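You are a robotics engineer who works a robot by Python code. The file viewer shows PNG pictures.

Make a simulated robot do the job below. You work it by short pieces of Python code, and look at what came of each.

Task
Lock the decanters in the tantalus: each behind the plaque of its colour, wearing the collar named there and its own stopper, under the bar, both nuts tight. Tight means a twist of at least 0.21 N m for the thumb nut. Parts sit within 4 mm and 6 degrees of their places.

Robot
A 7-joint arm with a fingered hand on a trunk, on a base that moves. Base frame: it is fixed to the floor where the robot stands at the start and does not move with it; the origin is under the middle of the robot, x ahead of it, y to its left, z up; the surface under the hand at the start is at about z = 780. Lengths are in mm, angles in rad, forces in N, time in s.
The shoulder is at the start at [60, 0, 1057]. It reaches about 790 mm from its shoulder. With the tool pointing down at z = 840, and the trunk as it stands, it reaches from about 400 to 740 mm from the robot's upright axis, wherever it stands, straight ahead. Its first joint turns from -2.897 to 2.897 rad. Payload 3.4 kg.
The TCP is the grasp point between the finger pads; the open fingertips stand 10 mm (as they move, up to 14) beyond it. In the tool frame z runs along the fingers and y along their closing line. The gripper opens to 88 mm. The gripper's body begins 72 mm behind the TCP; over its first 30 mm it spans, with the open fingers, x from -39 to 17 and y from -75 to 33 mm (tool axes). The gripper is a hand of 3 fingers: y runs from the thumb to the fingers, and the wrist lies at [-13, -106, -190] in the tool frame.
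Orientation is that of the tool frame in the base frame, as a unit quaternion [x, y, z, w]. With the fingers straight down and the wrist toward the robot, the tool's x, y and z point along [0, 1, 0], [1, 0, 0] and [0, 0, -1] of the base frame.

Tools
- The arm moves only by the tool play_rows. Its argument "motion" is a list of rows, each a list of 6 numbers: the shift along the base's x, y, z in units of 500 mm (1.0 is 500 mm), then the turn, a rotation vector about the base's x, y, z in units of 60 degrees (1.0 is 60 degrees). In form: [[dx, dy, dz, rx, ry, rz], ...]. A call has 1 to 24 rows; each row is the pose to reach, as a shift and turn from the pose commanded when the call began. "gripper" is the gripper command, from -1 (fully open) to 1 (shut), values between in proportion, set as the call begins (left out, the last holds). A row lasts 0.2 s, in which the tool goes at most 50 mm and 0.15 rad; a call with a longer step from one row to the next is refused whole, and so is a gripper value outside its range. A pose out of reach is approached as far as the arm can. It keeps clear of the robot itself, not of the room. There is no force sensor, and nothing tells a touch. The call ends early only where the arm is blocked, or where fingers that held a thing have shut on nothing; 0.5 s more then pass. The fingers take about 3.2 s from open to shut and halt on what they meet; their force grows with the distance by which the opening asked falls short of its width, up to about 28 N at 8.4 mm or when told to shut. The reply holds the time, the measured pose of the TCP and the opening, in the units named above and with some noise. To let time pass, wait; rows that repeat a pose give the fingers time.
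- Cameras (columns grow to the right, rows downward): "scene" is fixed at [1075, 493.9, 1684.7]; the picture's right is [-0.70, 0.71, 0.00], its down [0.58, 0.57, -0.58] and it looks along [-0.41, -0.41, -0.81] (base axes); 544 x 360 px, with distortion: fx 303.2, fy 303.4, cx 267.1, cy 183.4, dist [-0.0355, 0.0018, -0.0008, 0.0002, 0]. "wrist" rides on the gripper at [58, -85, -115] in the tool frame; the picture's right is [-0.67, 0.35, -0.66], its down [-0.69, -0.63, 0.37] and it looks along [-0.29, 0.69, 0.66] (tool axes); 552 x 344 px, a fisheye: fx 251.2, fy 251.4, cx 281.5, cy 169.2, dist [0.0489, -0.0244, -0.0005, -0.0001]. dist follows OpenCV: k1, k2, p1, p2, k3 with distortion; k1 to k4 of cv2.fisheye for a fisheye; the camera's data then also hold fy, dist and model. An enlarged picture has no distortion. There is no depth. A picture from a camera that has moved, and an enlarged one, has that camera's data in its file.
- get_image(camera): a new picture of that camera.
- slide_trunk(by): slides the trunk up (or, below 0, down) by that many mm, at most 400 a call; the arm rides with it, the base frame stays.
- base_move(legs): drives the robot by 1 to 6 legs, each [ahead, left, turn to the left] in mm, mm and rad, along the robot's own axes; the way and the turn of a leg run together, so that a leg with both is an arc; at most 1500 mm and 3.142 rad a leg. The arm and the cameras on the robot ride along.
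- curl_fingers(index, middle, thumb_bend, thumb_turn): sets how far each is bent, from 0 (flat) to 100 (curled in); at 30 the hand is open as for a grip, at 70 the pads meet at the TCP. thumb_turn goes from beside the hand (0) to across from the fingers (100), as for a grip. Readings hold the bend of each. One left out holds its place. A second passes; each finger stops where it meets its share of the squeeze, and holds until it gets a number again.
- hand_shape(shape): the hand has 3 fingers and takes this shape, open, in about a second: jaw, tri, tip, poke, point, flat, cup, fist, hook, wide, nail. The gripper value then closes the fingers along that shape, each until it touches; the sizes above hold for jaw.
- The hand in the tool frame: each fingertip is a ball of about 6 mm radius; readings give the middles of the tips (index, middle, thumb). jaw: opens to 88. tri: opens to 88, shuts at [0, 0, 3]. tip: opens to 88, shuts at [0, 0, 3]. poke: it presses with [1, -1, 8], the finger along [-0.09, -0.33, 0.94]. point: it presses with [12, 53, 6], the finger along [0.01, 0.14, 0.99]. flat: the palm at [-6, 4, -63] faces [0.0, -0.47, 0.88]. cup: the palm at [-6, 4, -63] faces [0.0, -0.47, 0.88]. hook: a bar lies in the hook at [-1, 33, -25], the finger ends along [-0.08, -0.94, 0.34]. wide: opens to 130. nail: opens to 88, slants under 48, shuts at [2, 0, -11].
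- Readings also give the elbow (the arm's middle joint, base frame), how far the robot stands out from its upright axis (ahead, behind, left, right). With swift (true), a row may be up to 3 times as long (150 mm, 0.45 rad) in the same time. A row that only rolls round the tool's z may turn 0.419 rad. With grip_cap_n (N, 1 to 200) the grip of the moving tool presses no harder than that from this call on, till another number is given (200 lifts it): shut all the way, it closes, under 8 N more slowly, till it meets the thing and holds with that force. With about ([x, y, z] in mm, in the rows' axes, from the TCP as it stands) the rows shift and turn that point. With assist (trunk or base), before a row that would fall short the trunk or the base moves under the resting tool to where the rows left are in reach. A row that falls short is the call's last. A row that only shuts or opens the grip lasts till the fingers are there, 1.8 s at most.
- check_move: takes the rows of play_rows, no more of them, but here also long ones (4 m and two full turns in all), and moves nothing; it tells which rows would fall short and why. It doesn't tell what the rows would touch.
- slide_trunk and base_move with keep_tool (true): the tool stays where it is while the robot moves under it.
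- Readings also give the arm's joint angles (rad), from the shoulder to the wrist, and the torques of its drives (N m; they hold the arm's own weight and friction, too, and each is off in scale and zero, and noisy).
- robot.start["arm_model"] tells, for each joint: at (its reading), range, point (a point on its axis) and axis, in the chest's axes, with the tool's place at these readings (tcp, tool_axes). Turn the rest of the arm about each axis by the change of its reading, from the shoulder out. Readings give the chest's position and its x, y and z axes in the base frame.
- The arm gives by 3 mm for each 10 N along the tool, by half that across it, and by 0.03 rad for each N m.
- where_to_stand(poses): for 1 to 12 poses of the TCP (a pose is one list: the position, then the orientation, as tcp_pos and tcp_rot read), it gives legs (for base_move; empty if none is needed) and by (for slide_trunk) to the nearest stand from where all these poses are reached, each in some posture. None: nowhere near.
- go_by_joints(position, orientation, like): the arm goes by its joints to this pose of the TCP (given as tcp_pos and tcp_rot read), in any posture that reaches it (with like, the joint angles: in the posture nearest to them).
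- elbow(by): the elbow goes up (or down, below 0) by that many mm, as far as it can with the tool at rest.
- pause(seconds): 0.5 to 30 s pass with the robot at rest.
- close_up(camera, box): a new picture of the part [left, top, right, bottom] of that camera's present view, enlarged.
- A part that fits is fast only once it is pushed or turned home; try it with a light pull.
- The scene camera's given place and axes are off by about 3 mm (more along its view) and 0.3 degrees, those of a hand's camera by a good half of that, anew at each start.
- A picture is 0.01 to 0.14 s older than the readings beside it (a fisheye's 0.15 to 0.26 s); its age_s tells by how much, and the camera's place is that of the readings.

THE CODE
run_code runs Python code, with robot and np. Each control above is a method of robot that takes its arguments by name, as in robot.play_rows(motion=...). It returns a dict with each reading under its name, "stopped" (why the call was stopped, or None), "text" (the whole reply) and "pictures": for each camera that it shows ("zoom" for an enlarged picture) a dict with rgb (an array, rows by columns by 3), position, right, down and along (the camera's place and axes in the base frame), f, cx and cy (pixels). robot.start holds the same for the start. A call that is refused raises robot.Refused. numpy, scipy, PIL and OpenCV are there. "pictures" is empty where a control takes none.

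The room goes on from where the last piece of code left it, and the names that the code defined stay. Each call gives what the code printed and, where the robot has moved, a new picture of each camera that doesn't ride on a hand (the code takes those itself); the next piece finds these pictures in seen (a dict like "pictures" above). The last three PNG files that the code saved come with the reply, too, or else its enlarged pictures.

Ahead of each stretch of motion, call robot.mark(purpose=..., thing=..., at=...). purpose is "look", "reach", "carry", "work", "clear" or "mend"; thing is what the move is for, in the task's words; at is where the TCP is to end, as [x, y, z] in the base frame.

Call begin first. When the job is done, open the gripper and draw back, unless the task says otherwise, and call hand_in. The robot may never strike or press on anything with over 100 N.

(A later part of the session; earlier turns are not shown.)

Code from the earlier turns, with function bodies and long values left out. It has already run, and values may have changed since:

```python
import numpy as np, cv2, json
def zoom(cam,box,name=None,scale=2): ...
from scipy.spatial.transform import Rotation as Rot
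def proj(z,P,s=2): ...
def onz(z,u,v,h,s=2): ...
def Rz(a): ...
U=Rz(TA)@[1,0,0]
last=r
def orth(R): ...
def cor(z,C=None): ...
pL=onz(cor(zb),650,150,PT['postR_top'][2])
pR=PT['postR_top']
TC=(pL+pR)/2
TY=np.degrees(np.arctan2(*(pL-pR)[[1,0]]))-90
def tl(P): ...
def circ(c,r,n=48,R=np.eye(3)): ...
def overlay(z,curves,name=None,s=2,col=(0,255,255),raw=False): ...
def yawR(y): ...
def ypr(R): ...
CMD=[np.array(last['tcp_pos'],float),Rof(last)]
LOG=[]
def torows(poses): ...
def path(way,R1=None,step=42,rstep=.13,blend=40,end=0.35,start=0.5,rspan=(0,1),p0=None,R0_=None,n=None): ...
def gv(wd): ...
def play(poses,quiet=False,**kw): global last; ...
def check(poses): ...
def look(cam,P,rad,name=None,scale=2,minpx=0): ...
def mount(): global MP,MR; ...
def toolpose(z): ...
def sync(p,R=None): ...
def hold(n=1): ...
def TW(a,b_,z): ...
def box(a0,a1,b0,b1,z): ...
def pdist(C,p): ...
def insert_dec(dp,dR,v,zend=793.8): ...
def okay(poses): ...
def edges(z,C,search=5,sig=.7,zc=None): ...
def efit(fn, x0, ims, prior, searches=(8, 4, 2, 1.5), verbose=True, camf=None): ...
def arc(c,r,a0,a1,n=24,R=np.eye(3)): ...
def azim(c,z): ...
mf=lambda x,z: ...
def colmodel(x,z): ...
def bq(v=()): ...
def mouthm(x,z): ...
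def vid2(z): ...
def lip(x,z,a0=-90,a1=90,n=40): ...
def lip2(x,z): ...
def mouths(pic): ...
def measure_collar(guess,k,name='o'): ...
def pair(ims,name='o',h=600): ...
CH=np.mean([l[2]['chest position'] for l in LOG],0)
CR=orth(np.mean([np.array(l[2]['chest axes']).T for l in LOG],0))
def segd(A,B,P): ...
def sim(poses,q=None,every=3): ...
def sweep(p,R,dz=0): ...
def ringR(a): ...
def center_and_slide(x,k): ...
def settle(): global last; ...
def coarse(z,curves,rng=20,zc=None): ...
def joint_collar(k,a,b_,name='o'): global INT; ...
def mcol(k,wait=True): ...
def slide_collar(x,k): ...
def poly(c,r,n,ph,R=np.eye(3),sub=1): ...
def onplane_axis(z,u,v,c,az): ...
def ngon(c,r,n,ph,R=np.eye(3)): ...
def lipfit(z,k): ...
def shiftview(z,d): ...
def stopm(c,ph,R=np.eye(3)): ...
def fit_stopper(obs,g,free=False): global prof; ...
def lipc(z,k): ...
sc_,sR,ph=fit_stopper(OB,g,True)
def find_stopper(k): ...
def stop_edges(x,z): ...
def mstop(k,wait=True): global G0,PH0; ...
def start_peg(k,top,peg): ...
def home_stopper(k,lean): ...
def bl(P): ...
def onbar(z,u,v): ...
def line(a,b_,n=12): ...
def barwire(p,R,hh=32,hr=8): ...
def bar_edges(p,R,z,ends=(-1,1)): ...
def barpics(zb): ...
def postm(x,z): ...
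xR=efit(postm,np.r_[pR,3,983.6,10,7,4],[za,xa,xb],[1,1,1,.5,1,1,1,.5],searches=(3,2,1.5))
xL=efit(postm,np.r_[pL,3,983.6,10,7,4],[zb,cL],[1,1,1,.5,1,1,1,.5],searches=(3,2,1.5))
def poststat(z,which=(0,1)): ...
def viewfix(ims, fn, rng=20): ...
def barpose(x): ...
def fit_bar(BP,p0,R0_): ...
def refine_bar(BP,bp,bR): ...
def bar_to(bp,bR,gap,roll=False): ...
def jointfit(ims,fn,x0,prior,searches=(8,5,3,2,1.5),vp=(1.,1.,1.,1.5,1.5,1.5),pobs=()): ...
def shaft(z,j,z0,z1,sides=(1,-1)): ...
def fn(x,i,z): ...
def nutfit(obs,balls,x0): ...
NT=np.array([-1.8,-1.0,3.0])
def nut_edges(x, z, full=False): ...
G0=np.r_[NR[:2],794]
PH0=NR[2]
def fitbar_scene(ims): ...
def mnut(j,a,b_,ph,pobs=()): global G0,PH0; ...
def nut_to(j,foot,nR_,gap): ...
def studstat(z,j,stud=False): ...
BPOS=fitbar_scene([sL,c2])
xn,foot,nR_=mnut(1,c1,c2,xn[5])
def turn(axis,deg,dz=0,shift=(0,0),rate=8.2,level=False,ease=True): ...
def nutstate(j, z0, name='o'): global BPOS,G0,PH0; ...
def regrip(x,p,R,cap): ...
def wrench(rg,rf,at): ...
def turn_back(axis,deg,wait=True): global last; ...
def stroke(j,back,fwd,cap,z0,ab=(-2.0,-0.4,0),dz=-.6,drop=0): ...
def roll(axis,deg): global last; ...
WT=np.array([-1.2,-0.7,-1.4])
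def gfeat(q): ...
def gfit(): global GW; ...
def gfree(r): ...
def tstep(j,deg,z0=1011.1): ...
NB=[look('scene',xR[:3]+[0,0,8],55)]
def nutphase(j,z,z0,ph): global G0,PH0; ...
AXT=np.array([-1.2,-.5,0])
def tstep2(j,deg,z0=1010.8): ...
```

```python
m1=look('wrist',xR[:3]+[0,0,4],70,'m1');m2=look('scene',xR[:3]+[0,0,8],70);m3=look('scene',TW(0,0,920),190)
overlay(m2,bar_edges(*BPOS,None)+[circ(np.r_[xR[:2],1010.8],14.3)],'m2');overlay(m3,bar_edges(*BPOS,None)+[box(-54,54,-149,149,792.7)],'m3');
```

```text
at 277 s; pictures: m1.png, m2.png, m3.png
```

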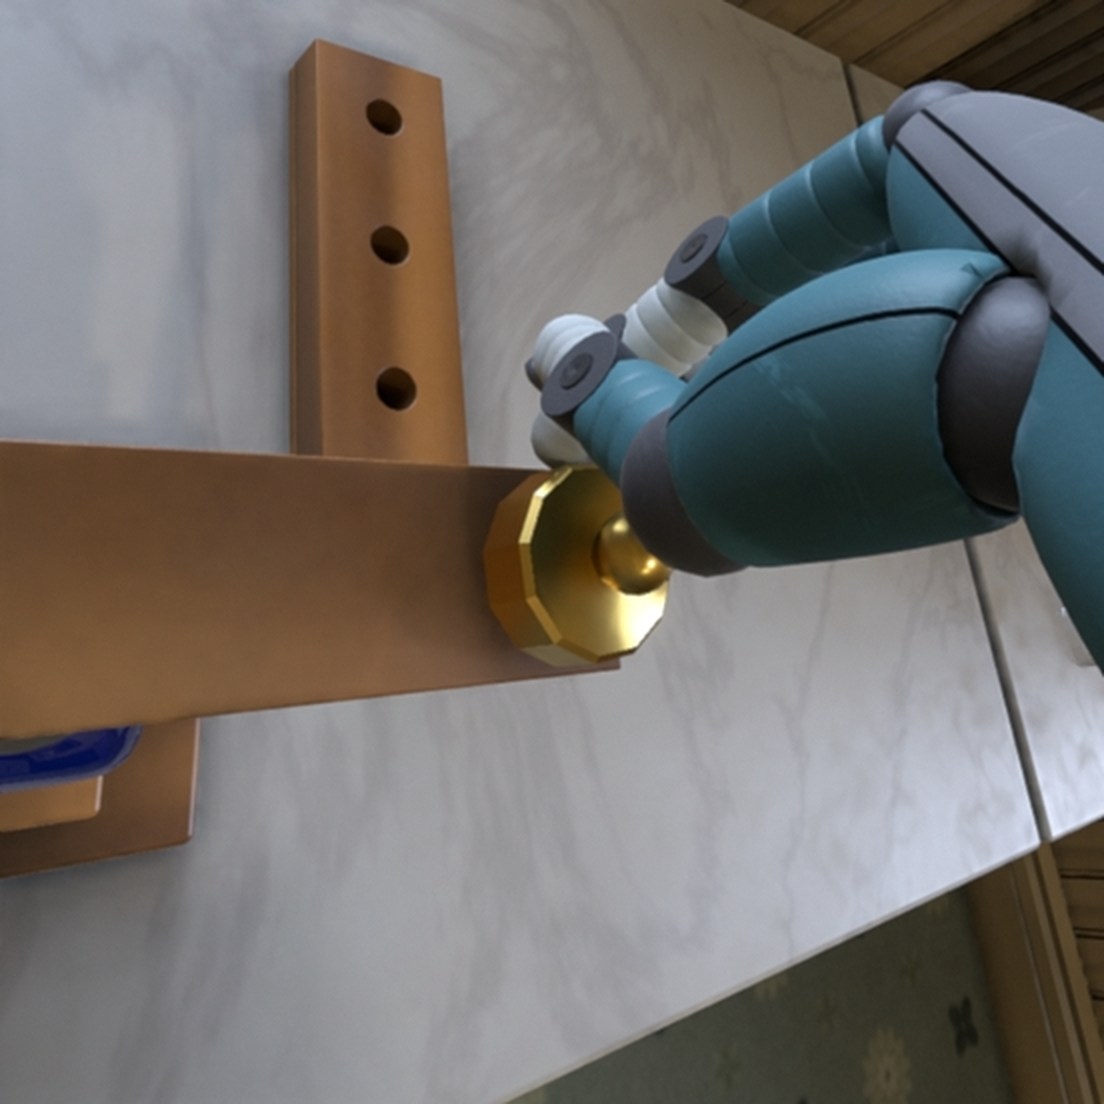

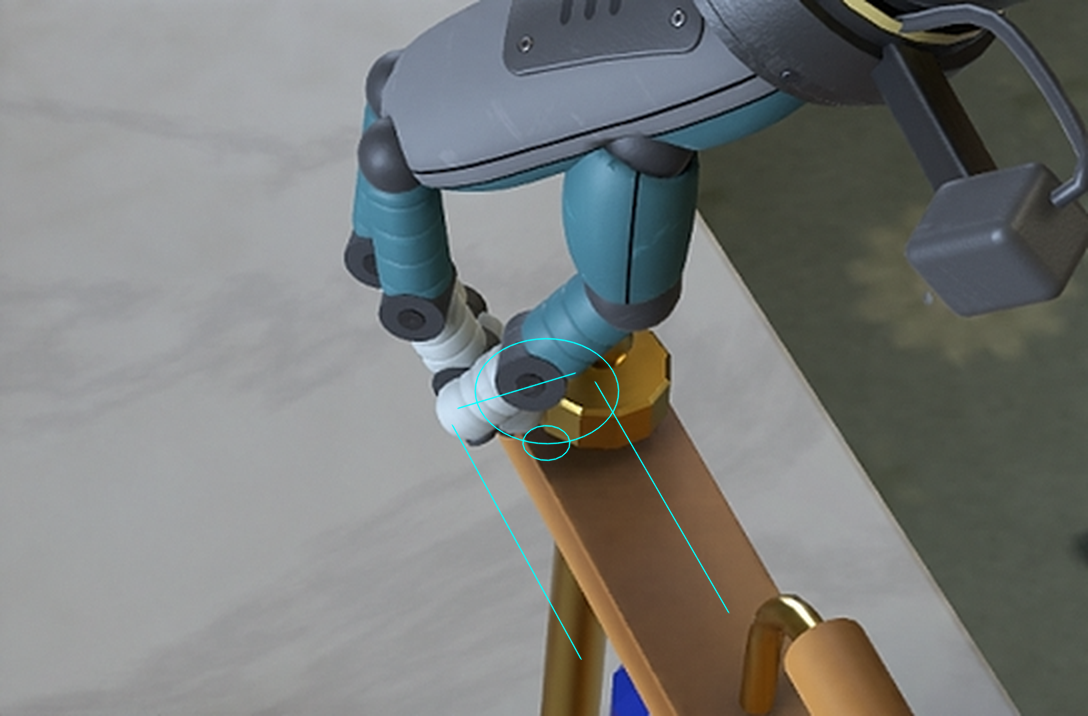

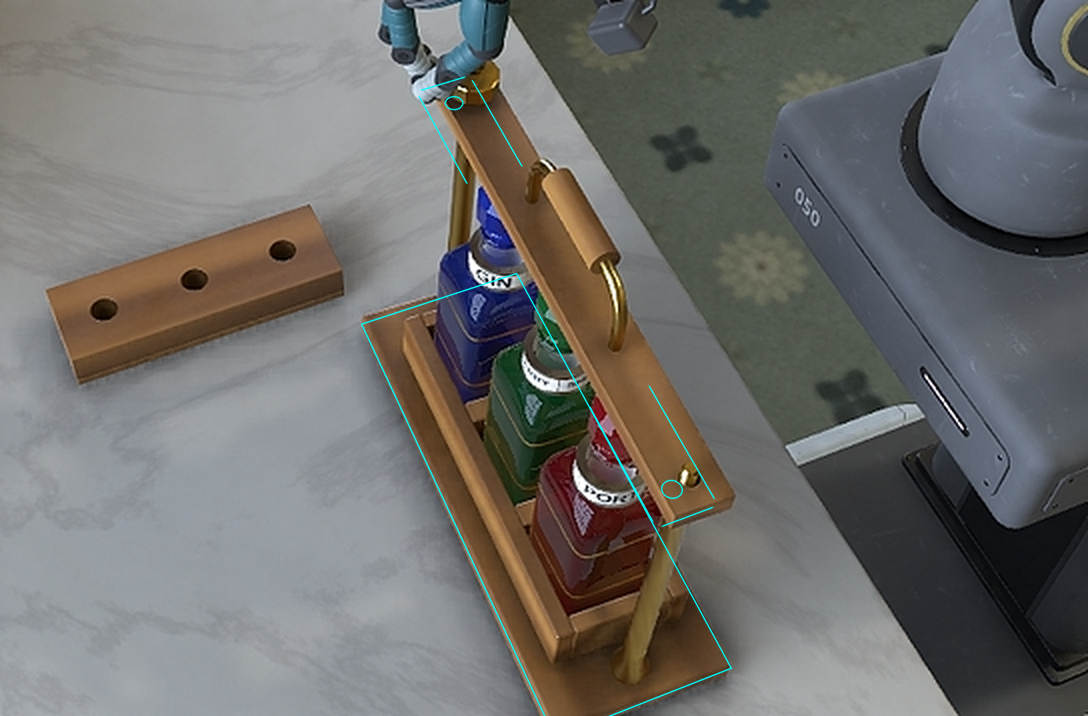

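```python
robot.mark(purpose='mend',thing='tantalus',at=(CMD[0]+20*U+[0,0,45]).tolist())
p0=CMD[0].copy()
play([(p0+d*U-[0,0,min(d,11)*.15],CMD[1]) for d in (2,4.5,7,9,11,13,16,20)]);settle()
m1=look('wrist',xR[:3]+[0,0,4],70);m2=look('scene',xR[:3]+[0,0,8],70)
pair([m1['rgb'],overlay(m2,bar_edges(*BPOS,None)+[circ(np.r_[xR[:2],1010.8],14.3)])[:,200:850]])
```

```text
STOPPED time: 278.5
tcp_pos: [632.0, 47.4, 1009.0]
tcp_rot: [0.966, 0.258, -0.001, 0.0]
width: 1.6
shape: jaw
bend: [71.0, 74.0, 73.0, 96.0]
fingertips: [[4.2, 3.9, 3.8], [-7.7, -1.7, -1.2], [10.7, 3.9, -3.2]]
joint angles: [0.45, -0.216, 0.281, 2.278, -0.463, 0.539, 0.827]
joint torques: [-0.32, -4.49, 0.68, -4.5, -0.15, -0.22, 0.12]
elbow: [330.1, 294.4, 1316.2]
joints allow a turn about the tool's z of: [2.443, -0.175]
trunk travel left (down, up): [-530.0, 60.0]
robot x, y, heading: [284.0, 291.7, -0.402]
stands out: [453.0, 278.0, 263.0, 276.0]
chest position: [283.2, 296.3, 1056.6]
chest axes: [[0.9225, -0.3861, 0.0003], [0.3861, 0.9225, -0.0003], [-0.0002, 0.0004, 1.0]]
stopped in row 8: the held thing left the tool; the commanded pose is now the measured one
Traceback (most recent call last):
  File "code109", line 4, in <module>
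    play([(p0+d*U-[0,0,min(d,11)*.15],CMD[1]) for d in (2,4.5,7,9,11,13,16,20)]);settle()
    ~~~~^^^^^^^^^^^^^^^^^^^^^^^^^^^^^^^^^^^^^^^^^^^^^^^^^^^^^^^^^^^^^^^^^^^^^^^^
  File "code16", line 45, in play
    print('STOPPED',r['text']);CMD[0]=np.array(r['tcp_pos'],float);CMD[1]=Rof(r);raise RuntimeError('stopped')
                                                                                 ^^^^^^^^^^^^^^^^^^^^^^^^^^^^^
RuntimeError: stopped
at 278 s; pictures: scene
```

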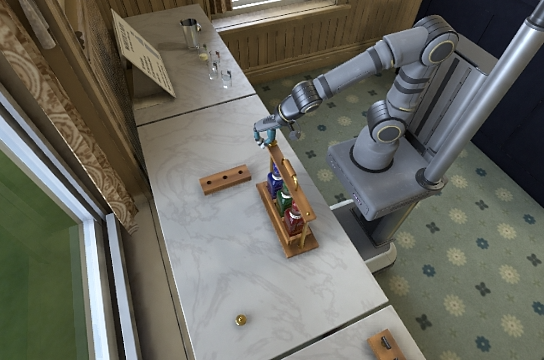

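```python
settle()
m1=look('wrist',xR[:3]+[0,0,4],60);m2=look('scene',xR[:3]+[0,0,8],55);sL=look('scene',xL[:3],55);m3=look('scene',TW(0,0,920),170)
pair([m1['rgb'],overlay(m2,bar_edges(*BPOS,None)+[circ(np.r_[xR[:2],1010.8],14.3)])[:,200:850]])
overlay(m3,bar_edges(*BPOS,None)+[box(-54,54,-149,149,792.7)],'m3')
print(BPOS[0]);fitbar_scene([sL,m2]);nutphase(1,m2,1010.8,0);
```

```text
[664.78 175.35 995.6 ]
efit [664.64 175.06 -23.58] n 96 inl 0.62
scene: z 1011.42 phase 6.5 score 21
at 279 s; pictures: scene, o.png, m3.png
```

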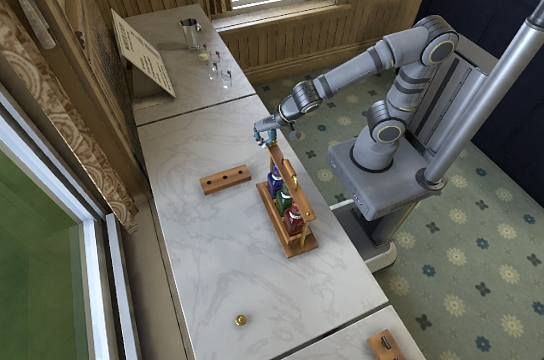

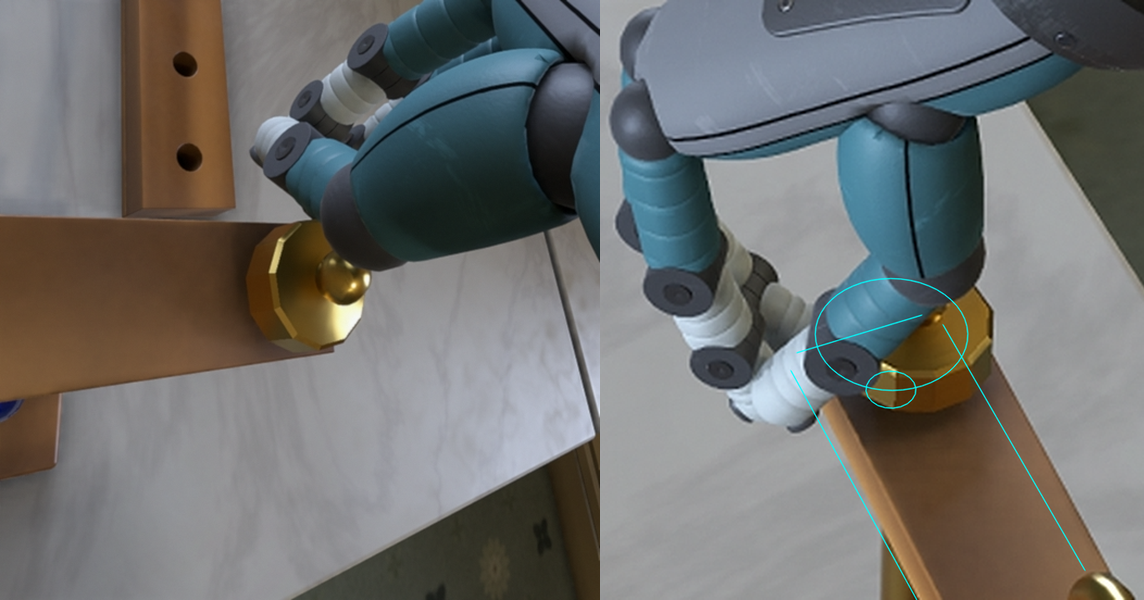

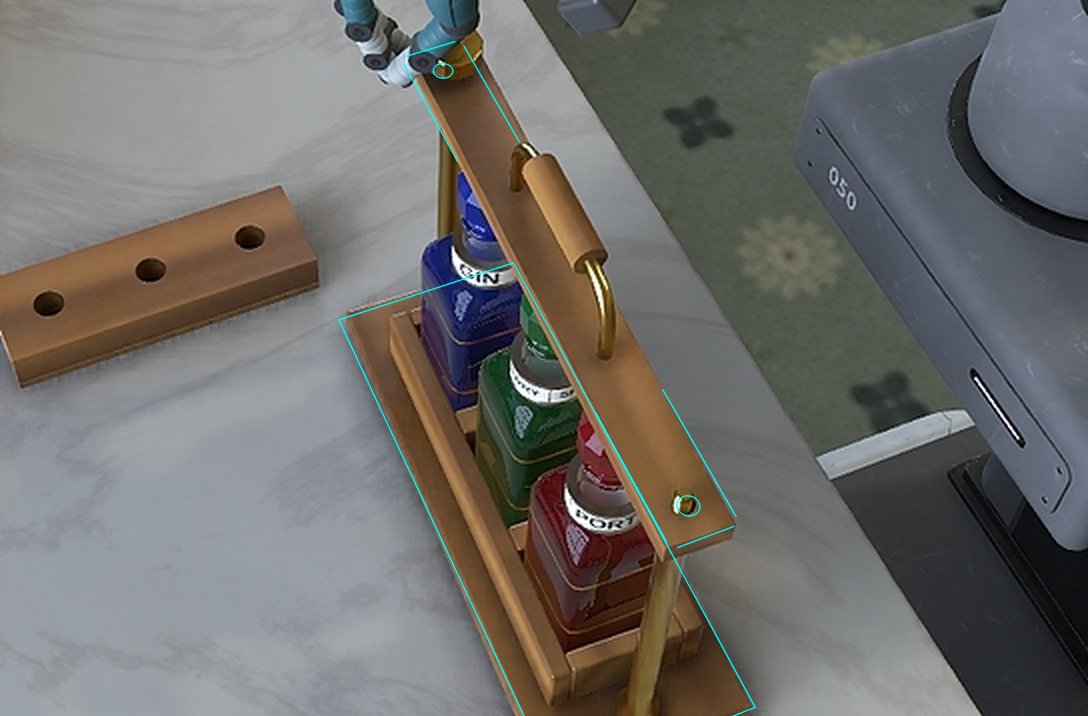

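```python
def reframe(ims):
    global BPOS,xL,xR,pL,pR,TC,TY
    H=[]
    for z,s in zip(ims,(1,-1)):
        p0,R0_=BPOS;g=coarse(z,bar_edges(p0,R0_,None,(s,)),30)
        H.append(onz(cor(z),*proj(cor(z),p0+g+R0_@[0,s*130.2,0])[0],995.6))
    y=efit(lambda x,z:bar_edges(np.r_[x[:2],995.6],Rz(x[2]),z),np.r_[(H[0]+H[1])[:2]/2,np.degrees(np.arctan2(*(H[0]-H[1])[[1,0]]))-90],ims,[1,1,.3],searches=(4,2,1.5))
    new=(np.r_[y[:2],995.6],Rz(y[2]));Q=new[1]@BPOS[1].T
    for X in(xL,xR): X[:2]=(new[0]+Q@(X[:3]-BPOS[0]))[:2]
    BPOS=new;pL,pR=xL[:3],xR[:3];TC=(pL+pR)/2;TY=np.degrees(np.arctan2(*(pL-pR)[[1,0]]))-90;print('frame',TC,TY,pL,pR)
reframe([sL,m2])
nutphase(1,m2,1010.8,0)
x,p,R=nutstate(1,1010.8)
```

```text
efit [662.91 176.54 -24.61] n 103 inl 0.8
frame [ 663.34  176.35 1004.91] -24.80503124302666 [ 717.98  294.57 1005.  ] [ 608.7    58.12 1004.81]
scene: z 1011.57 phase 26.4 score 38
efit [664.66 174.99 -23.6 ] n 95 inl 0.61
view [-1.92 -3.32  2.91  1.58 -0.69  0.58] x [ 612.47   57.58 1012.52    0.91   -0.1    26.62] inl 0.7 245 []
nut z 1012.52 xy off [ 3.77 -0.54] tilt [ 0.91 -0.1 ] phase 26.6 phase in hand 26.7 in tool [-14.81 -21.04  -3.21] tool-cmd [ 3.81 -0.66  0.34]
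at 279 s; pictures: o.png
```

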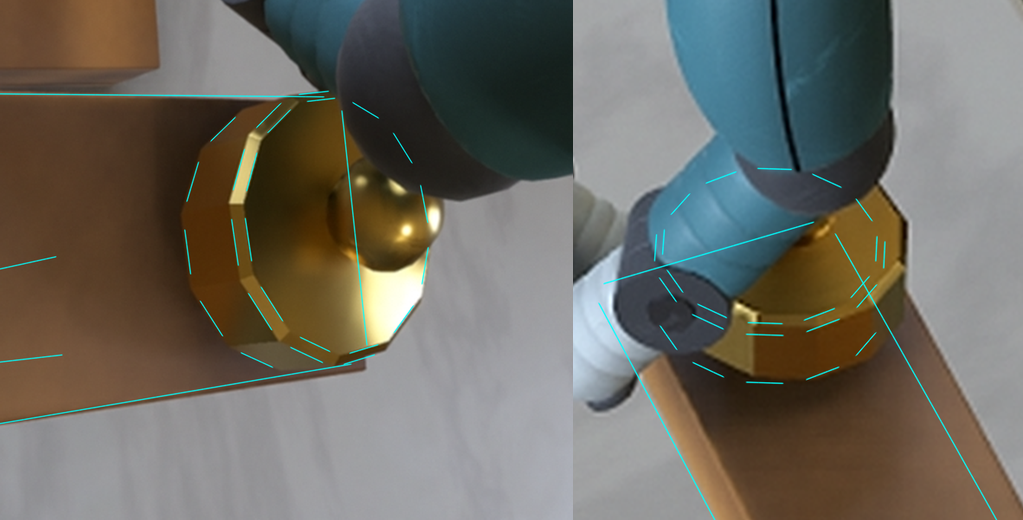

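```python
import inspect
PC=np.array([662.9,176.5,1004.9]);PY=-24.6;BPOS=(np.array([662.91,176.54,995.6]),Rz(-24.61))
print(CMD[0], ypr(CMD[1]))
print(last['text'][:1500])
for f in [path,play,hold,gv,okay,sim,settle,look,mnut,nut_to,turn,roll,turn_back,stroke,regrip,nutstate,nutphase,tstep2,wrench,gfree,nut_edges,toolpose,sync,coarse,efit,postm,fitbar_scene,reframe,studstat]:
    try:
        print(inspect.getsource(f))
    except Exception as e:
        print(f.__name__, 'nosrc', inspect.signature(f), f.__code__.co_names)
```

```text
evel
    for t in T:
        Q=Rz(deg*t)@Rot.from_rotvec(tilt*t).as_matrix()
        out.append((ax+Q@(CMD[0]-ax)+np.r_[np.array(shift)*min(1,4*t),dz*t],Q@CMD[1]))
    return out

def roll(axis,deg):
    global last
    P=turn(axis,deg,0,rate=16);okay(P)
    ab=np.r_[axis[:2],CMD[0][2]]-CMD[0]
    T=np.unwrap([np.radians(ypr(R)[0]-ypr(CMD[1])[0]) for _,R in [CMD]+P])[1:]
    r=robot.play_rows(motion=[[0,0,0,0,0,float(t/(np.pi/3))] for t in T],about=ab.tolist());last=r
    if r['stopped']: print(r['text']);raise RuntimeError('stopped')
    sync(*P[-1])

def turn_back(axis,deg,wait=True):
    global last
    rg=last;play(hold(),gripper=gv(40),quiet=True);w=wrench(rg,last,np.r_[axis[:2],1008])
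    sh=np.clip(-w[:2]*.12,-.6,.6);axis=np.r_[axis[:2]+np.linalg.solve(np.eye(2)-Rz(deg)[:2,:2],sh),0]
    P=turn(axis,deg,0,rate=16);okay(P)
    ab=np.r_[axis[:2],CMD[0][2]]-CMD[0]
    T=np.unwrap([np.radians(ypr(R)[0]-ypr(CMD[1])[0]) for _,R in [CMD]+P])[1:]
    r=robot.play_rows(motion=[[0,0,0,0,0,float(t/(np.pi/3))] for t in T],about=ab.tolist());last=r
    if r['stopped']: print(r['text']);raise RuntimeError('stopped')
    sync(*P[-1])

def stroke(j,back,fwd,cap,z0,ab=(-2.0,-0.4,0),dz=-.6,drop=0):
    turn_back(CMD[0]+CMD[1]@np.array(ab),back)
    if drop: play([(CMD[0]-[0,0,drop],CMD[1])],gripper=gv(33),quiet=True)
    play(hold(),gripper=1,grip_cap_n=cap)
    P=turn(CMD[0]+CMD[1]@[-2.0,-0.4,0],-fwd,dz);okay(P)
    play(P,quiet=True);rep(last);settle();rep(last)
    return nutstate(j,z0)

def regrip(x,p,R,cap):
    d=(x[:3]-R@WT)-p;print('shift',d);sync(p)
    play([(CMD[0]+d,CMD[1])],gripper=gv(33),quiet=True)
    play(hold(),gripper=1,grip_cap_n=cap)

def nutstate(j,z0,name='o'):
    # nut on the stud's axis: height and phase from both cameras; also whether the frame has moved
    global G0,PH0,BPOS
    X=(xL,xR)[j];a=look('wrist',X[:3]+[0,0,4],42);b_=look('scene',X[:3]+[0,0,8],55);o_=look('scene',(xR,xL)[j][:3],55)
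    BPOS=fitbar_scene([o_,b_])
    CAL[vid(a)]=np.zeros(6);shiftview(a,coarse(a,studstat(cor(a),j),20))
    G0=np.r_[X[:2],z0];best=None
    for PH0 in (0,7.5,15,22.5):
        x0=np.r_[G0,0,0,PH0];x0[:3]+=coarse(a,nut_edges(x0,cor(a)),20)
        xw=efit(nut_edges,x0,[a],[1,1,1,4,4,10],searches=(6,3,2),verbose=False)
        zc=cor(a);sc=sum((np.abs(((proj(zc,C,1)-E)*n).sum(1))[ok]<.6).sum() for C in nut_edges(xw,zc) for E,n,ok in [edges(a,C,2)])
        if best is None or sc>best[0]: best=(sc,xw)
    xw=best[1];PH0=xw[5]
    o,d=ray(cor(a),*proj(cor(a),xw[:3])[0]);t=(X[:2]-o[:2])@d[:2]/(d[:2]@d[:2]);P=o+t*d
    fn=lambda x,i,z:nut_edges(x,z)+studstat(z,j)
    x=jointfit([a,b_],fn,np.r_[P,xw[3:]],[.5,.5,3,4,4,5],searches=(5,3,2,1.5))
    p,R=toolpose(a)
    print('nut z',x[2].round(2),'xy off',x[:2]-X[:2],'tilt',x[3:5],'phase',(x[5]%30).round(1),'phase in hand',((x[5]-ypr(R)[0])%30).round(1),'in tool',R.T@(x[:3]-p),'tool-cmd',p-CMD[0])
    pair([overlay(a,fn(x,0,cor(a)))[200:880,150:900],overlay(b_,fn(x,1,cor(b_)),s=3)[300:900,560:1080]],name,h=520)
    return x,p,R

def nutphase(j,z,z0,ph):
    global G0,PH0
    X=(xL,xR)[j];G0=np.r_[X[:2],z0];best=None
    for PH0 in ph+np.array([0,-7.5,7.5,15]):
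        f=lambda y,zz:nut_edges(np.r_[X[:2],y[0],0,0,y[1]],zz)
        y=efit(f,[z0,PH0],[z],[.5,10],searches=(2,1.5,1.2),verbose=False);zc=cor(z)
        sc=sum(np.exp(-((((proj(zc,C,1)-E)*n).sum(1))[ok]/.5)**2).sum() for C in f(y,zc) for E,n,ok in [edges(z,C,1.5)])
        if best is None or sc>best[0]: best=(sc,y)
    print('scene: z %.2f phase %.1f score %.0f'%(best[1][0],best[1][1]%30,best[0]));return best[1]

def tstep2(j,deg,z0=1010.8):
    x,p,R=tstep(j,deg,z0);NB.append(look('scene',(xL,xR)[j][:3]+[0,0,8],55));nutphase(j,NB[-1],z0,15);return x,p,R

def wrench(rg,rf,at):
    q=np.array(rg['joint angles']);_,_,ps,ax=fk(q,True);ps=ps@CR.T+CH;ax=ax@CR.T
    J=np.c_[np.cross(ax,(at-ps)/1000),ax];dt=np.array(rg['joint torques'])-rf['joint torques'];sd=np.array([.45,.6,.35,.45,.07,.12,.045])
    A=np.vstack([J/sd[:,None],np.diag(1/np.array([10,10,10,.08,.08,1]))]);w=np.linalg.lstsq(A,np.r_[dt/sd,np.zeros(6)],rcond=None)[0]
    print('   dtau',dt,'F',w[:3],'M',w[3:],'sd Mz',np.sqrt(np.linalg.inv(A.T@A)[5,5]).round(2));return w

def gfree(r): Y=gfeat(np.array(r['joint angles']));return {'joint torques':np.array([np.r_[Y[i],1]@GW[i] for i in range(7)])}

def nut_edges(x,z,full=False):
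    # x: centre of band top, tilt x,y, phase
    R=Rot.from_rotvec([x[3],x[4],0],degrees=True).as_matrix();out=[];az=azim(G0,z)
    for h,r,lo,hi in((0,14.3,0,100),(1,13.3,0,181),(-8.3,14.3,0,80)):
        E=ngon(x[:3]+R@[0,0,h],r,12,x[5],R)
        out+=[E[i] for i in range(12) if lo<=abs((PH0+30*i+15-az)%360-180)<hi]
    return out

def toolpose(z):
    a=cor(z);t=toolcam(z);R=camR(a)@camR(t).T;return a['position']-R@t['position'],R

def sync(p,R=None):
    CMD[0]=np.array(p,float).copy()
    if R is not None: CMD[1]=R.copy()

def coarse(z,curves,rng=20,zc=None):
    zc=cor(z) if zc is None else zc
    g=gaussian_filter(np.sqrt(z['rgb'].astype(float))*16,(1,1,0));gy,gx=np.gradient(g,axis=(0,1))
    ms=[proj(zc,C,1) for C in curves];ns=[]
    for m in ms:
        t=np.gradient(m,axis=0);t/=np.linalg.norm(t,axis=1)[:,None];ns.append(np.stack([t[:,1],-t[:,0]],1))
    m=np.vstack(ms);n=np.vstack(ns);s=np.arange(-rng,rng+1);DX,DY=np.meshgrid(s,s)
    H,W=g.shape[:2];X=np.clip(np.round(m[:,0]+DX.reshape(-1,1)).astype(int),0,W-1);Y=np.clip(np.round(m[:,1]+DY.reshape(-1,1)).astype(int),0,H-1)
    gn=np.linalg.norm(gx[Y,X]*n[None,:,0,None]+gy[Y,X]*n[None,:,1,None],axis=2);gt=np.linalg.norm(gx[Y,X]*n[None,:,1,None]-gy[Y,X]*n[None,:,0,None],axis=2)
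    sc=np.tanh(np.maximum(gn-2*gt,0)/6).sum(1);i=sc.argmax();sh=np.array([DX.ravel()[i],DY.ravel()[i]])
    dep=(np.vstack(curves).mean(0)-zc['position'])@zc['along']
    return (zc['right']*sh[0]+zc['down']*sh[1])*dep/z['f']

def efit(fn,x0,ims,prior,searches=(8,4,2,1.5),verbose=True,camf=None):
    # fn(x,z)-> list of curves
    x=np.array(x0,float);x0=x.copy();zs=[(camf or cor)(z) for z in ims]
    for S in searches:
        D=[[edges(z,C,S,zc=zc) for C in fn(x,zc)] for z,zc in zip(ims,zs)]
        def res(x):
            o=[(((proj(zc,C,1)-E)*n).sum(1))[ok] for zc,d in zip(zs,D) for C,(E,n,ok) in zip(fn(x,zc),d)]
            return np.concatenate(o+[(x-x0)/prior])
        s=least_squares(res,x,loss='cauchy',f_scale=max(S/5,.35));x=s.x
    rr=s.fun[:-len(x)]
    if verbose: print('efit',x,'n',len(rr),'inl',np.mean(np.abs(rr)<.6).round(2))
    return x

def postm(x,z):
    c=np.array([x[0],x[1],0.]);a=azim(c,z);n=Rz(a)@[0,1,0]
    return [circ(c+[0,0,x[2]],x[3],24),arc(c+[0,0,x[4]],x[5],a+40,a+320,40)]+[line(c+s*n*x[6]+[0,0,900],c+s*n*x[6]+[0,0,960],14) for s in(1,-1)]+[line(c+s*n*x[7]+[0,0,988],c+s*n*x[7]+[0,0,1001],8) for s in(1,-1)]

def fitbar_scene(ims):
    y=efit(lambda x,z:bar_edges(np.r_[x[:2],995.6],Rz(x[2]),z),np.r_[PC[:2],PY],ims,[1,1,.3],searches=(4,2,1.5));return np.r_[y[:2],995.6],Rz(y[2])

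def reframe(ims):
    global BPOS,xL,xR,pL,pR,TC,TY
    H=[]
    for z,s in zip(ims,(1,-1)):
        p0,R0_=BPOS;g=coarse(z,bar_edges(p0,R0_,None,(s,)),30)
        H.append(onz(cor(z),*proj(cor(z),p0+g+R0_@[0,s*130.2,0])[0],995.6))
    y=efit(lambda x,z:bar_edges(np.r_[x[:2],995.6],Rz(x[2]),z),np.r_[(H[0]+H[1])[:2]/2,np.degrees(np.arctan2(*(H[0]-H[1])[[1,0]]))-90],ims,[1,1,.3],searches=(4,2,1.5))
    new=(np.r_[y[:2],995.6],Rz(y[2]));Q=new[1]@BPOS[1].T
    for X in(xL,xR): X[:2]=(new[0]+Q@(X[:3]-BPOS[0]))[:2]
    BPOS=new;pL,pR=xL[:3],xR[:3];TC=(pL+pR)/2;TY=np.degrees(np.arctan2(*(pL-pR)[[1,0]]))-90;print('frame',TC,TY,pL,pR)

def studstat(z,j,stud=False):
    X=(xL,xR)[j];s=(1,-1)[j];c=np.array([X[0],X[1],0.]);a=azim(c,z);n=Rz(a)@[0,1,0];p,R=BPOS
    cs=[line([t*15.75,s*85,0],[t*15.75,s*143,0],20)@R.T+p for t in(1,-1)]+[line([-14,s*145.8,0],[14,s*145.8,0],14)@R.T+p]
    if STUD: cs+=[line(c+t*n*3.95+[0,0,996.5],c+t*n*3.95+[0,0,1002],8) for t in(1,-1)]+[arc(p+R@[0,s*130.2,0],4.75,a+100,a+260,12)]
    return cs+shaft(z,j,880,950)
at 279 s; pictures: none, as the robot has not moved
```

```python
print(CMD[0], ypr(CMD[1]))
print(last['text'][:1500])
```

```text
[ 632.    47.4 1009. ] [-60.09  -0.03   0.11]
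time: 279.0
tcp_pos: [631.4, 49.7, 1008.9]
tcp_rot: [0.966, 0.258, -0.001, 0.0]
width: 3.6
shape: jaw
bend: [65.0, 71.0, 66.0, 99.0]
fingertips: [[4.6, 7.5, 4.7], [-8.4, 3.0, 2.2], [4.2, -3.3, -1.0]]
joint angles: [0.45, -0.216, 0.283, 2.279, -0.463, 0.539, 0.829]
joint torques: [-0.23, -5.02, 0.22, -4.26, -0.22, -0.27, 0.08]
elbow: [330.1, 294.4, 1316.2]
trunk travel left (down, up): [-530.0, 60.0]
robot x, y, heading: [284.1, 291.8, -0.402]
stands out: [453.0, 278.0, 263.0, 276.0]
chest position: [283.1, 296.6, 1056.6]
chest axes: [[0.9225, -0.386, 0.0006], [0.386, 0.9225, -0.0005], [-0.0003, 0.0007, 1.0]]
at 279 s; pictures: none, as the robot has not moved
```

```python
r=robot.get_image(camera='scene')
from PIL import Image
z=robot.close_up(camera='scene',box=[120,40,440,330])
Image.fromarray(z['pictures']['zoom']['rgb']).save('s.png')
w=robot.get_image(camera='wrist');Image.fromarray(w['pictures']['wrist']['rgb']).resize((1104,688)).save('w.png')
print(NT,WT,AXT,xL,xR,TY)
```

```text
[-1.8 -1.   3. ] [-1.2 -0.7 -1.4] [-1.2 -0.5  0. ] [ 717.98  294.57 1005.      3.1   984.25    8.98    6.34    3.83] [ 608.7    58.12 1004.81    3.03  983.76    9.01    6.45    3.96] -24.80503124302666
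at 279 s; pictures: s.png, w.png
```

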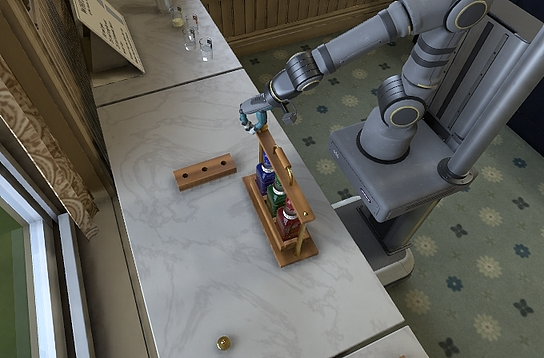

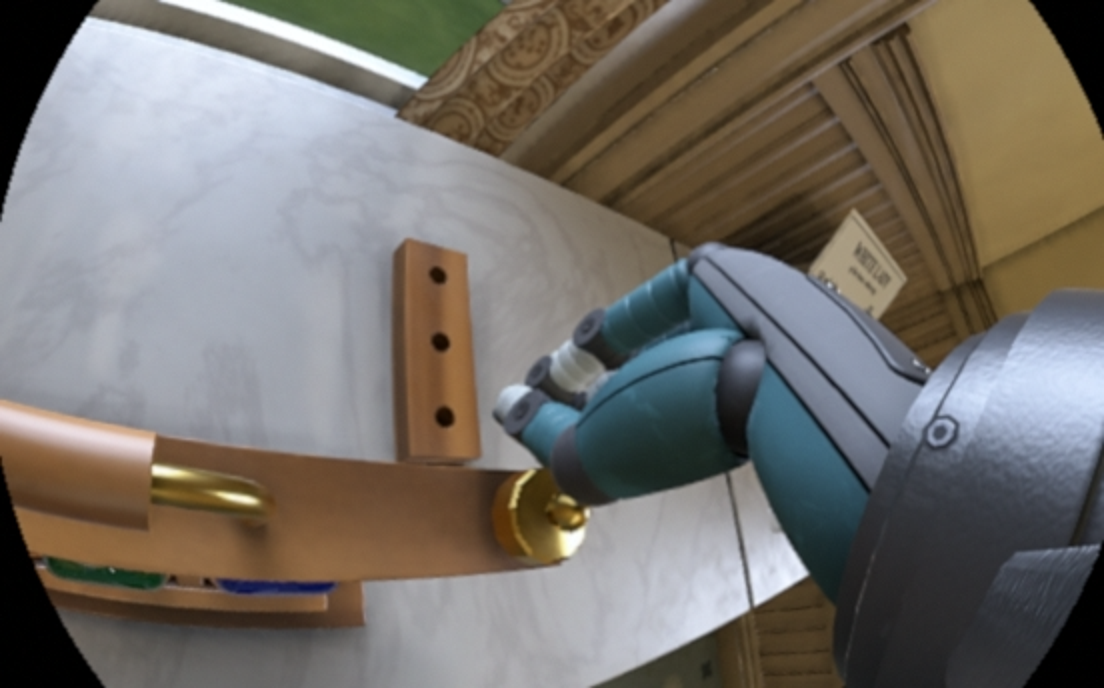

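```python
print(CH,CR,MP)
cN=np.array([999.25,319.0,794.5]);print(tl(cN))
for yw in (-52.3,-22.3,7.7,37.7):
    Rc=yawR(yw);gp=cN-[0,0,4.2]-Rc@NT
    P=path([CMD[0]+[5,-2,60],np.r_[gp[:2]-[60,60],1060],gp+[0,0,42],gp],Rc,rspan=(.15,.8))
    print('yaw',yw,len(P),robot.check_move(motion=torows(P))['text'][:400])
    sim(P,every=4)
```

```text
[ 282.5   295.75 1056.8 ] [[ 0.92  0.39 -0.  ]
 [-0.39  0.92  0.  ]
 [ 0.   -0.    1.  ]] [  57.6   -84.71 -114.83]
[245.07 270.42 794.5 ]
yaw -52.3 19 would fall short: row 15, 16, 17, 18, 19 (row 15: the arm is stretched; short by 21.0 mm and 0.0 rad; no clear posture reaches the last pose from here; it does with the base 100.0 mm ahead and 0.0 to the left; it does with the tool turned by [0.314, -0.419, 0.0] rad about the base axes; with assist the robot looks for a place from which the rows are in reach)
fingertips at the last pose, as now be
0 [  27. -130. 1029.] -60.0 [ 0.43 -0.24  0.26  2.23 -0.41  0.6   0.77] 0.0 elbow [-358.  -30. 1318.] forearm-post [230, 306] hand [107, 283] cam [169, 215]
4 [  93.  -24. 1066.] -59.0 [ 0.35  0.    0.53  1.88 -0.61  0.89  1.12] 0.0 elbow [-301.  -42. 1317.] forearm-post [295, 272] hand [192, 230] cam [273, 193]
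8 [ 173.  115. 1062.] -56.0 [-0.05  0.53  0.56  1.28 -0.91  1.21  1.35] 0.0 elbow [-181.  -17. 1268.] forearm-post [338, 257] hand [320, 215] cam [402, 230]
12 [227. 219. 985.] -53.0 [-0.45  1.08  0.35  0.55 -0.91  1.3   1.26] 0.0 elbow [-124.   75. 1152.] forearm-post [315, 177] hand [410, 228] cam [485, 272]
16 [246. 269. 834.] -52.0 [-0.57  1.54  0.21  0.17 -0.83  1.19  1.29] 0.091 elbow [-125.  106. 1032.] forearm-post [298, 66] hand [434, 220] cam [528, 303]
18 [247. 272. 793.] -52.0 [-0.57  1.61  0.2   0.17 -0.84  1.14  1.34] 0.112 elbow [-126.  104. 1014.] forearm-post [294, 51] hand [435, 226] cam [530, 305]
yaw -22.3 19 every row is in reach
fingertips at the last pose, as now bent (base frame): [[1009.0, 323.0, 789.0], [1000.0, 312.0, 791.0], [999.0, 328.0, 795.0]]
0 [  27. -130. 1029.] -60.0 [ 0.43 -0.24  0.26  2.23 -0.41  0.6   0.77] 0.0 elbow [-358.  -30. 1318.] forearm-post [230, 306] hand [107, 283] cam [169, 215]
4 [  92.  -24. 1066.] -55.0 [ 0.34 -0.02  0.5   1.9  -0.55  0.83  1.01] 0.0 elbow [-306.  -41. 1318.] forearm-post [292, 275] hand [192, 231] cam [270, 192]
8 [ 172.  115. 1062.] -41.0 [ 0.05  0.45  0.6   1.39 -0.83  1.01  1.09] 0.0 elbow [-197.  -32. 1280.] forearm-post [335, 256] hand [321, 215] cam [383, 213]
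12 [226. 219. 985.] -28.0 [-0.22  0.88  0.52  0.97 -0.93  0.95  0.96] 0.0 elbow [-128.   23. 1201.] forearm-post [298, 194] hand [393, 214] cam [446, 229]
16 [245. 270. 834.] -22.0 [-0.39  1.31  0.41  0.64 -0.96  0.78  0.94] 0.0 elbow [-105.   71. 1094.] forearm-post [271, 78] hand [427, 223] cam [481, 250]
18 [246. 272. 793.] -22.0 [-0.43  1.44  0.37  0.52 -0.93  0.74  0.93] 0.0 elbow [-107.   80. 1060.] forearm-post [269, 45] hand [435, 235] cam [483, 252]
yaw 7.7 19 every row is in reach
fingertips at the last pose, as now bent (base frame): [[1006.0, 327.0, 789.0], [1004.0, 314.0, 791.0], [995.0, 327.0, 795.0]]
0 [  27. -130. 1029.] -60.0 [ 0.43 -0.24  0.26  2.23 -0.41  0.6   0.77] 0.0 elbow [-358.  -30. 1318.] forearm-post [230, 306] hand [107, 283] cam [169, 215]
4 [  92.  -23. 1066.] -50.0 [ 0.33 -0.04  0.47  1.92 -0.5   0.78  0.89] 0.0 elbow [-311.  -41. 1318.] forearm-post [288, 278] hand [192, 232] cam [266, 192]
8 [ 171.  116. 1062.] -26.0 [ 0.13  0.39  0.6   1.46 -0.66  0.83  0.75] 0.0 elbow [-208.  -42. 1287.] forearm-post [328, 257] hand [319, 217] cam [361, 198]
12 [225. 219. 985.] -2.0 [-0.05  0.86  0.66  1.05 -0.72  0.76  0.37] 0.0 elbow [-122.  -11. 1206.] forearm-post [273, 199] hand [375, 213] cam [402, 191]
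16 [244. 270. 834.] 8.0 [-0.21  1.3   0.62  0.73 -0.74  0.6   0.16] 0.0 elbow [ -89.   32. 1099.] forearm-post [227, 85] hand [408, 222] cam [428, 201]
18 [245. 272. 793.] 8.0 [-0.25  1.41  0.58  0.64 -0.7   0.55  0.13] 0.0 elbow [ -89.   42. 1071.] forearm-post [224, 57] hand [416, 234] cam [430, 204]
yaw 37.7 22 would fall short: row 19, 20, 21, 22 (row 19: the arm is stretched; short by 6.0 mm and 0.0 rad; no clear posture reaches the last pose from here; it does with the base 100.0 mm ahead and 0.0 to the left; it does with the tool turned by [-0.07, -0.524, 0.0] rad about the base axes; with assist the robot looks for a place from which the rows are in reach)
fingertips at the last pose, as now bent (b
0 [  27. -130. 1026.] -60.0 [ 0.44 -0.23  0.26  2.24 -0.42  0.59  0.78] 0.0 elbow [-358.  -30. 1318.] forearm-post [227, 304] hand [104, 281] cam [167, 213]
4 [  79.  -45. 1067.] -51.0 [ 0.35 -0.1   0.42  1.97 -0.44  0.75  0.82] 0.0 elbow [-326.  -38. 1319.] forearm-post [280, 288] hand [177, 244] cam [250, 199]
8 [ 147.   73. 1063.] -21.0 [ 0.23  0.22  0.53  1.66 -0.39  0.69  0.46] 0.0 elbow [-248.  -49. 1305.] forearm-post [311, 263] hand [277, 212] cam [315, 183]
12 [ 212.  190. 1049.] 8.0 [ 0.06  0.73  0.68  1.06 -0.42  0.84 -0.02] 0.0 elbow [-142.  -32. 1234.] forearm-post [292, 254] hand [367, 243] cam [375, 202]
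16 [232. 240. 925.] 38.0 [-0.07  1.24  0.83  0.6  -0.37  0.94 -0.7 ] 0.0 elbow [ -85.    2. 1120.] forearm-post [209, 155] hand [379, 226] cam [354, 159]
20 [244. 272. 805.] 38.0 [-0.28  1.6   0.73  0.19 -0.28  0.91 -0.84] 0.054 elbow [ -96.   53. 1023.] forearm-post [208, 56] hand [401, 236] cam [386, 180]
21 [244. 272. 793.] 38.0 [-0.28  1.63  0.73  0.19 -0.27  0.89 -0.85] 0.059 elbow [ -96.   52. 1017.] forearm-post [206, 54] hand [402, 238] cam [386, 180]
at 279 s; pictures: scene
```

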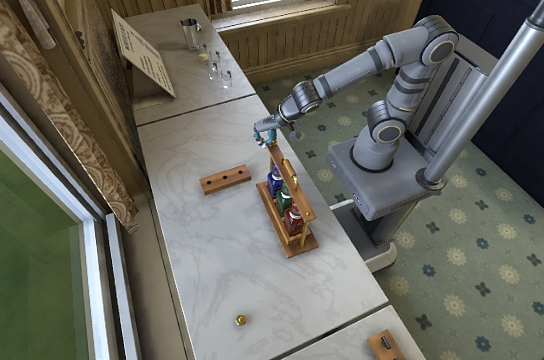

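```python
sc=robot.get_image(camera='scene')['pictures']['scene']
B=np.array([284.1,291.8,0]);Rb=Rz(np.degrees(-0.402))
for px in [(255,94),(389,304),(391,306),(425,358),(207,20),(330,215)]:
    P=onz(sc,*px,779);print(px,P.round(),(Rb.T@(P-B)).round())
zz=zoom('scene',[300,130,544,360],'b.png',1)
CH0=CH.copy()
for sh in (200,260,300):
    CH=CH0+Rb@[0,sh,0]
    for yw in (-22.3,7.7):
        Rc=yawR(yw);gp=cN-[0,0,4.2]-Rc@NT
        st=CMD[0]+[5,-2,70]+Rb@[0,sh,0]
        P=path([np.r_[gp[:2]-[60,10],1040],gp+[0,0,42],gp],Rc,rspan=(.0,.8),p0=st)
        print('shift',sh,'yaw',yw);sim(P,every=40)
CH=CH0
```

```text
(255, 94) [  497. -1131.   779.] [  753. -1226.   779.]
(389, 304) [ 707. -271.  779.] [ 610. -353.  779.]
(391, 306) [ 707. -264.  779.] [ 607. -346.  779.]
(425, 358) [ 742. -118.  779.] [ 582. -198.  779.]
(207, 20) [  383. -1606.   779.] [  834. -1708.   779.]
(330, 215) [ 637. -576.  779.] [ 664. -661.  779.]
shift 200 yaw -22.3
0 [  39.   84. 1076.] -58.0 [ 0.39 -0.22  0.26  2.07 -0.35  0.74  0.68] 0.0 elbow [-362.  168. 1318.] forearm-post [374, 267] hand [257, 164] cam [360, 192]
13 [246. 272. 793.] -22.0 [-0.04  1.03  0.21  1.29 -0.92  0.29  0.9 ] 0.0 elbow [-102.  176. 1163.] forearm-post [352, 121] hand [435, 236] cam [483, 252]
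shift 200 yaw 7.7
0 [  39.   84. 1076.] -57.0 [ 0.39 -0.23  0.24  2.07 -0.33  0.73  0.64] 0.0 elbow [-363.  167. 1318.] forearm-post [372, 267] hand [257, 164] cam [360, 192]
13 [245. 272. 793.] 8.0 [ 0.26  1.15  0.55  1.19 -0.35  0.34 -0.38] 0.0 elbow [ -94.  114. 1137.] forearm-post [283, 84] hand [416, 234] cam [430, 204]
shift 260 yaw -22.3
0 [  40.  140. 1075.] -58.0 [ 0.4  -0.21  0.25  2.06 -0.35  0.73  0.67] 0.0 elbow [-361.  226. 1319.] forearm-post [415, 272] hand [304, 154] cam [410, 213]
12 [246. 272. 793.] -22.0 [ 0.08  1.    0.2   1.34 -0.76  0.22  0.66] 0.0 elbow [-106.  207. 1169.] forearm-post [370, 131] hand [435, 236] cam [483, 252]
shift 260 yaw 7.7
0 [  38.  140. 1076.] -57.0 [ 0.39 -0.22  0.23  2.07 -0.33  0.72  0.63] 0.0 elbow [-363.  226. 1319.] forearm-post [413, 272] hand [303, 154] cam [408, 212]
13 [245. 272. 793.] 8.0 [ 0.38  1.15  0.56  1.2  -0.19  0.37 -0.63] 0.0 elbow [-102.  143. 1137.] forearm-post [300, 86] hand [416, 234] cam [430, 204]
shift 300 yaw -22.3
0 [  39.  177. 1075.] -58.0 [ 0.4  -0.21  0.24  2.05 -0.35  0.73  0.66] 0.0 elbow [-361.  265. 1319.] forearm-post [443, 282] hand [335, 158] cam [442, 233]
12 [246. 272. 793.] -22.0 [ 0.18  1.    0.23  1.34 -0.63  0.2   0.45] 0.0 elbow [-108.  224. 1169.] forearm-post [377, 136] hand [435, 236] cam [483, 252]
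shift 300 yaw 7.7
0 [  38.  176. 1075.] -57.0 [ 0.39 -0.22  0.22  2.06 -0.32  0.72  0.62] 0.0 elbow [-363.  265. 1319.] forearm-post [442, 282] hand [335, 158] cam [441, 232]
13 [245. 272. 793.] 8.0 [ 0.45  1.16  0.56  1.17 -0.08  0.41 -0.79] 0.0 elbow [-108.  166. 1135.] forearm-post [313, 89] hand [416, 234] cam [430, 204]
at 279 s; pictures: b.png.png
```

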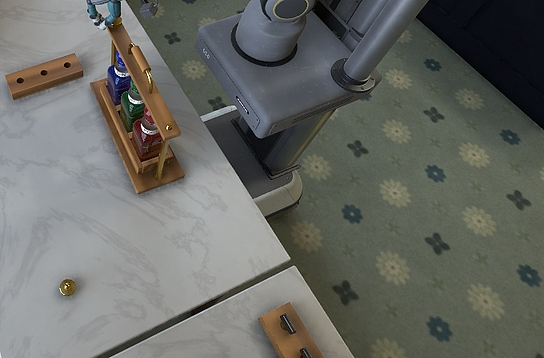

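```python
for px in [(255,94),(389,304),(391,306),(425,358),(207,20),(330,215)]:
    P=onz(sc,px[0]*2,px[1]*2,779);print(px,P.round(),(Rb.T@(P-B)).round())
for px,h in [((301,185),200),((301,185),150),((268,215),200),((290,258),779),((293,266),779),((352,357),779)]:
    P=onz(zz,px[0]*2,px[1]*2,h);print(px,P.round(),(Rb.T@(P-B)).round())
print(robot.start['stands out'])
print([ (l[2]['stands out']) for l in LOG[::25]])
```

```text
(255, 94) [ 290. -357.  779.] [ 259. -594.  779.]
(389, 304) [673. 586. 779.] [242. 423. 779.]
(391, 306) [673. 593. 779.] [240. 430. 779.]
(425, 358) [725. 725. 779.] [236. 571. 779.]
(207, 20) [   12. -1052.   779.] [  276. -1343.   779.]
(330, 215) [559. 287. 779.] [255. 103. 779.]
(301, 185) [163. 538. 200.] [-208.  179.  200.]
(301, 185) [132. 539. 150.] [-237.  168.  150.]
(268, 215) [333. 515. 200.] [-42. 224. 200.]
(290, 258) [665. 583. 779.] [236. 417. 779.]
(293, 266) [674. 595. 779.] [240. 431. 779.]
(352, 357) [734. 746. 779.] [236. 594. 779.]
[432.0, 245.0, 239.0, 237.0]
[[606.0, 278.0, 263.0, 439.0], [732.0, 278.0, 263.0, 276.0], [450.0, 278.0, 263.0, 276.0], [442.0, 278.0, 263.0, 276.0], [451.0, 278.0, 263.0, 276.0]]
at 279 s; pictures: none, as the robot has not moved
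```

```python
p1=CMD[0]+[2,-1,36];p2=CMD[0]+Rb@[75,15,0]+[0,0,72]
robot.mark(purpose='clear',thing='right thumb nut',at=p2.tolist())
play(path([p1],step=22),quiet=True)
P=path([p1+Rb@[15,0,28],p2],yawR(-42));okay(P)
play(P,gripper=gv(44),grip_cap_n=14)
robot.mark(purpose='reach',thing='left thumb nut',at=(p2+Rb@[-35,260,0]).tolist())
r=robot.base_move(legs=[[-35,260,0]]);last=r;print(r['text'])
```

```text
t 281.4 stop None tcp [707.6, 32.3, 1078.8] ypr [-42.1    0.15  -0.06] err [ 0.71  0.44 -2.2 ] [ 0.15 -0.06 -0.1 ] w 42.9 
   q [0.316, -0.037, 0.145, 1.874, -0.154, 0.67, 0.257] tau [0.01, -7.32, 0.19, -4.6, -0.14, -0.34, 0.06] chest 1056.6 
   tips [[4.5, 27.8, 2.4], [-8.6, 28.0, 2.6], [0.1, -28.8, 3.4]]
time: 283.5
tcp_pos: [772.0, 278.0, 1081.3]
tcp_rot: [0.915, 0.403, 0.0, 0.002]
width: 42.9
shape: jaw
bend: [50.0, 50.0, 51.0, 100.0]
fingertips: [[4.5, 27.8, 2.4], [-8.6, 28.0, 2.6], [0.1, -28.8, 3.4]]
joint angles: [0.316, -0.038, 0.147, 1.876, -0.155, 0.668, 0.257]
joint torques: [-0.23, -7.09, 0.46, -4.66, -0.09, -0.36, 0.07]
elbow: [426.7, 508.0, 1317.2]
trunk travel left (down, up): [-530.0, 60.0]
robot x, y, heading: [348.7, 540.3, -0.409]
stands out: [545.0, 276.0, 271.0, 276.0]
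chest position: [350.9, 544.3, 1057.5]
chest axes: [[0.9191, -0.394, 0.0005], [0.394, 0.9191, -0.0007], [-0.0002, 0.0008, 1.0]]
at 283 s; pictures: scene
```

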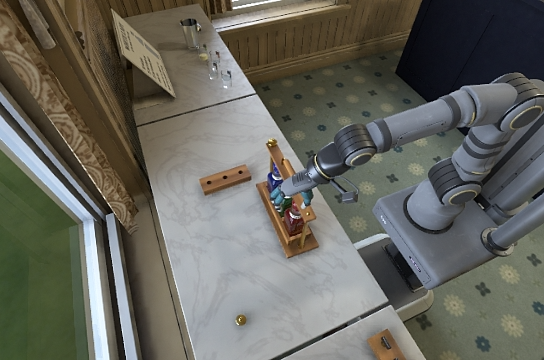

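```python
rs=[robot.get_image(camera='scene') for i in range(8)]
print([k for k in rs[0]])
CH=np.mean([r['chest position'] for r in rs],0);CR=orth(np.mean([np.array(r['chest axes']).T for r in rs],0));print(CH,CR)
pm=np.mean([r['tcp_pos'] for r in rs],0);Rm=Rot.from_quat([r['tcp_rot'] for r in rs]).mean().as_matrix();sync(pm,Rm);print(pm,ypr(Rm),np.std([r['tcp_pos'] for r in rs],0))
sL=look('scene',xL[:3],55);sR=look('scene',xR[:3],55);sN=look('scene',cN,40)
print(fitbar_scene([sL,sR]))
xs=efit(postm,xL,[sL],[2,2,.1,.1,.3,.1,.1,.1],searches=(4,2,1.5))
G0=cN.copy();PH0=-7.3
xn=efit(nut_edges,np.r_[cN,0,0,PH0],[sN],[2,2,.1,.1,.1,10],searches=(3,2,1.5))
pair([overlay(sL,postm(xs,cor(sL))),overlay(sN,nut_edges(xn,cor(sN)))],'o',h=520)
Rc=yawR(-22.3);gp=cN-[0,0,4.2]-Rc@NT
P=path([np.r_[gp[:2]-[35,5],1030],gp+[0,0,42],gp],Rc,rspan=(.0,.8),blend=90);check(P);sim(P,every=2)
```

```text
['stopped', 'text', 'taken', 'pictures']
Traceback (most recent call last):
  File "code119", line 3, in <module>
    CH=np.mean([r['chest position'] for r in rs],0);CR=orth(np.mean([np.array(r['chest axes']).T for r in rs],0));print(CH,CR)
                ~^^^^^^^^^^^^^^^^^^
KeyError: 'chest position'
at 283 s; pictures: none, as the robot has not moved
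```

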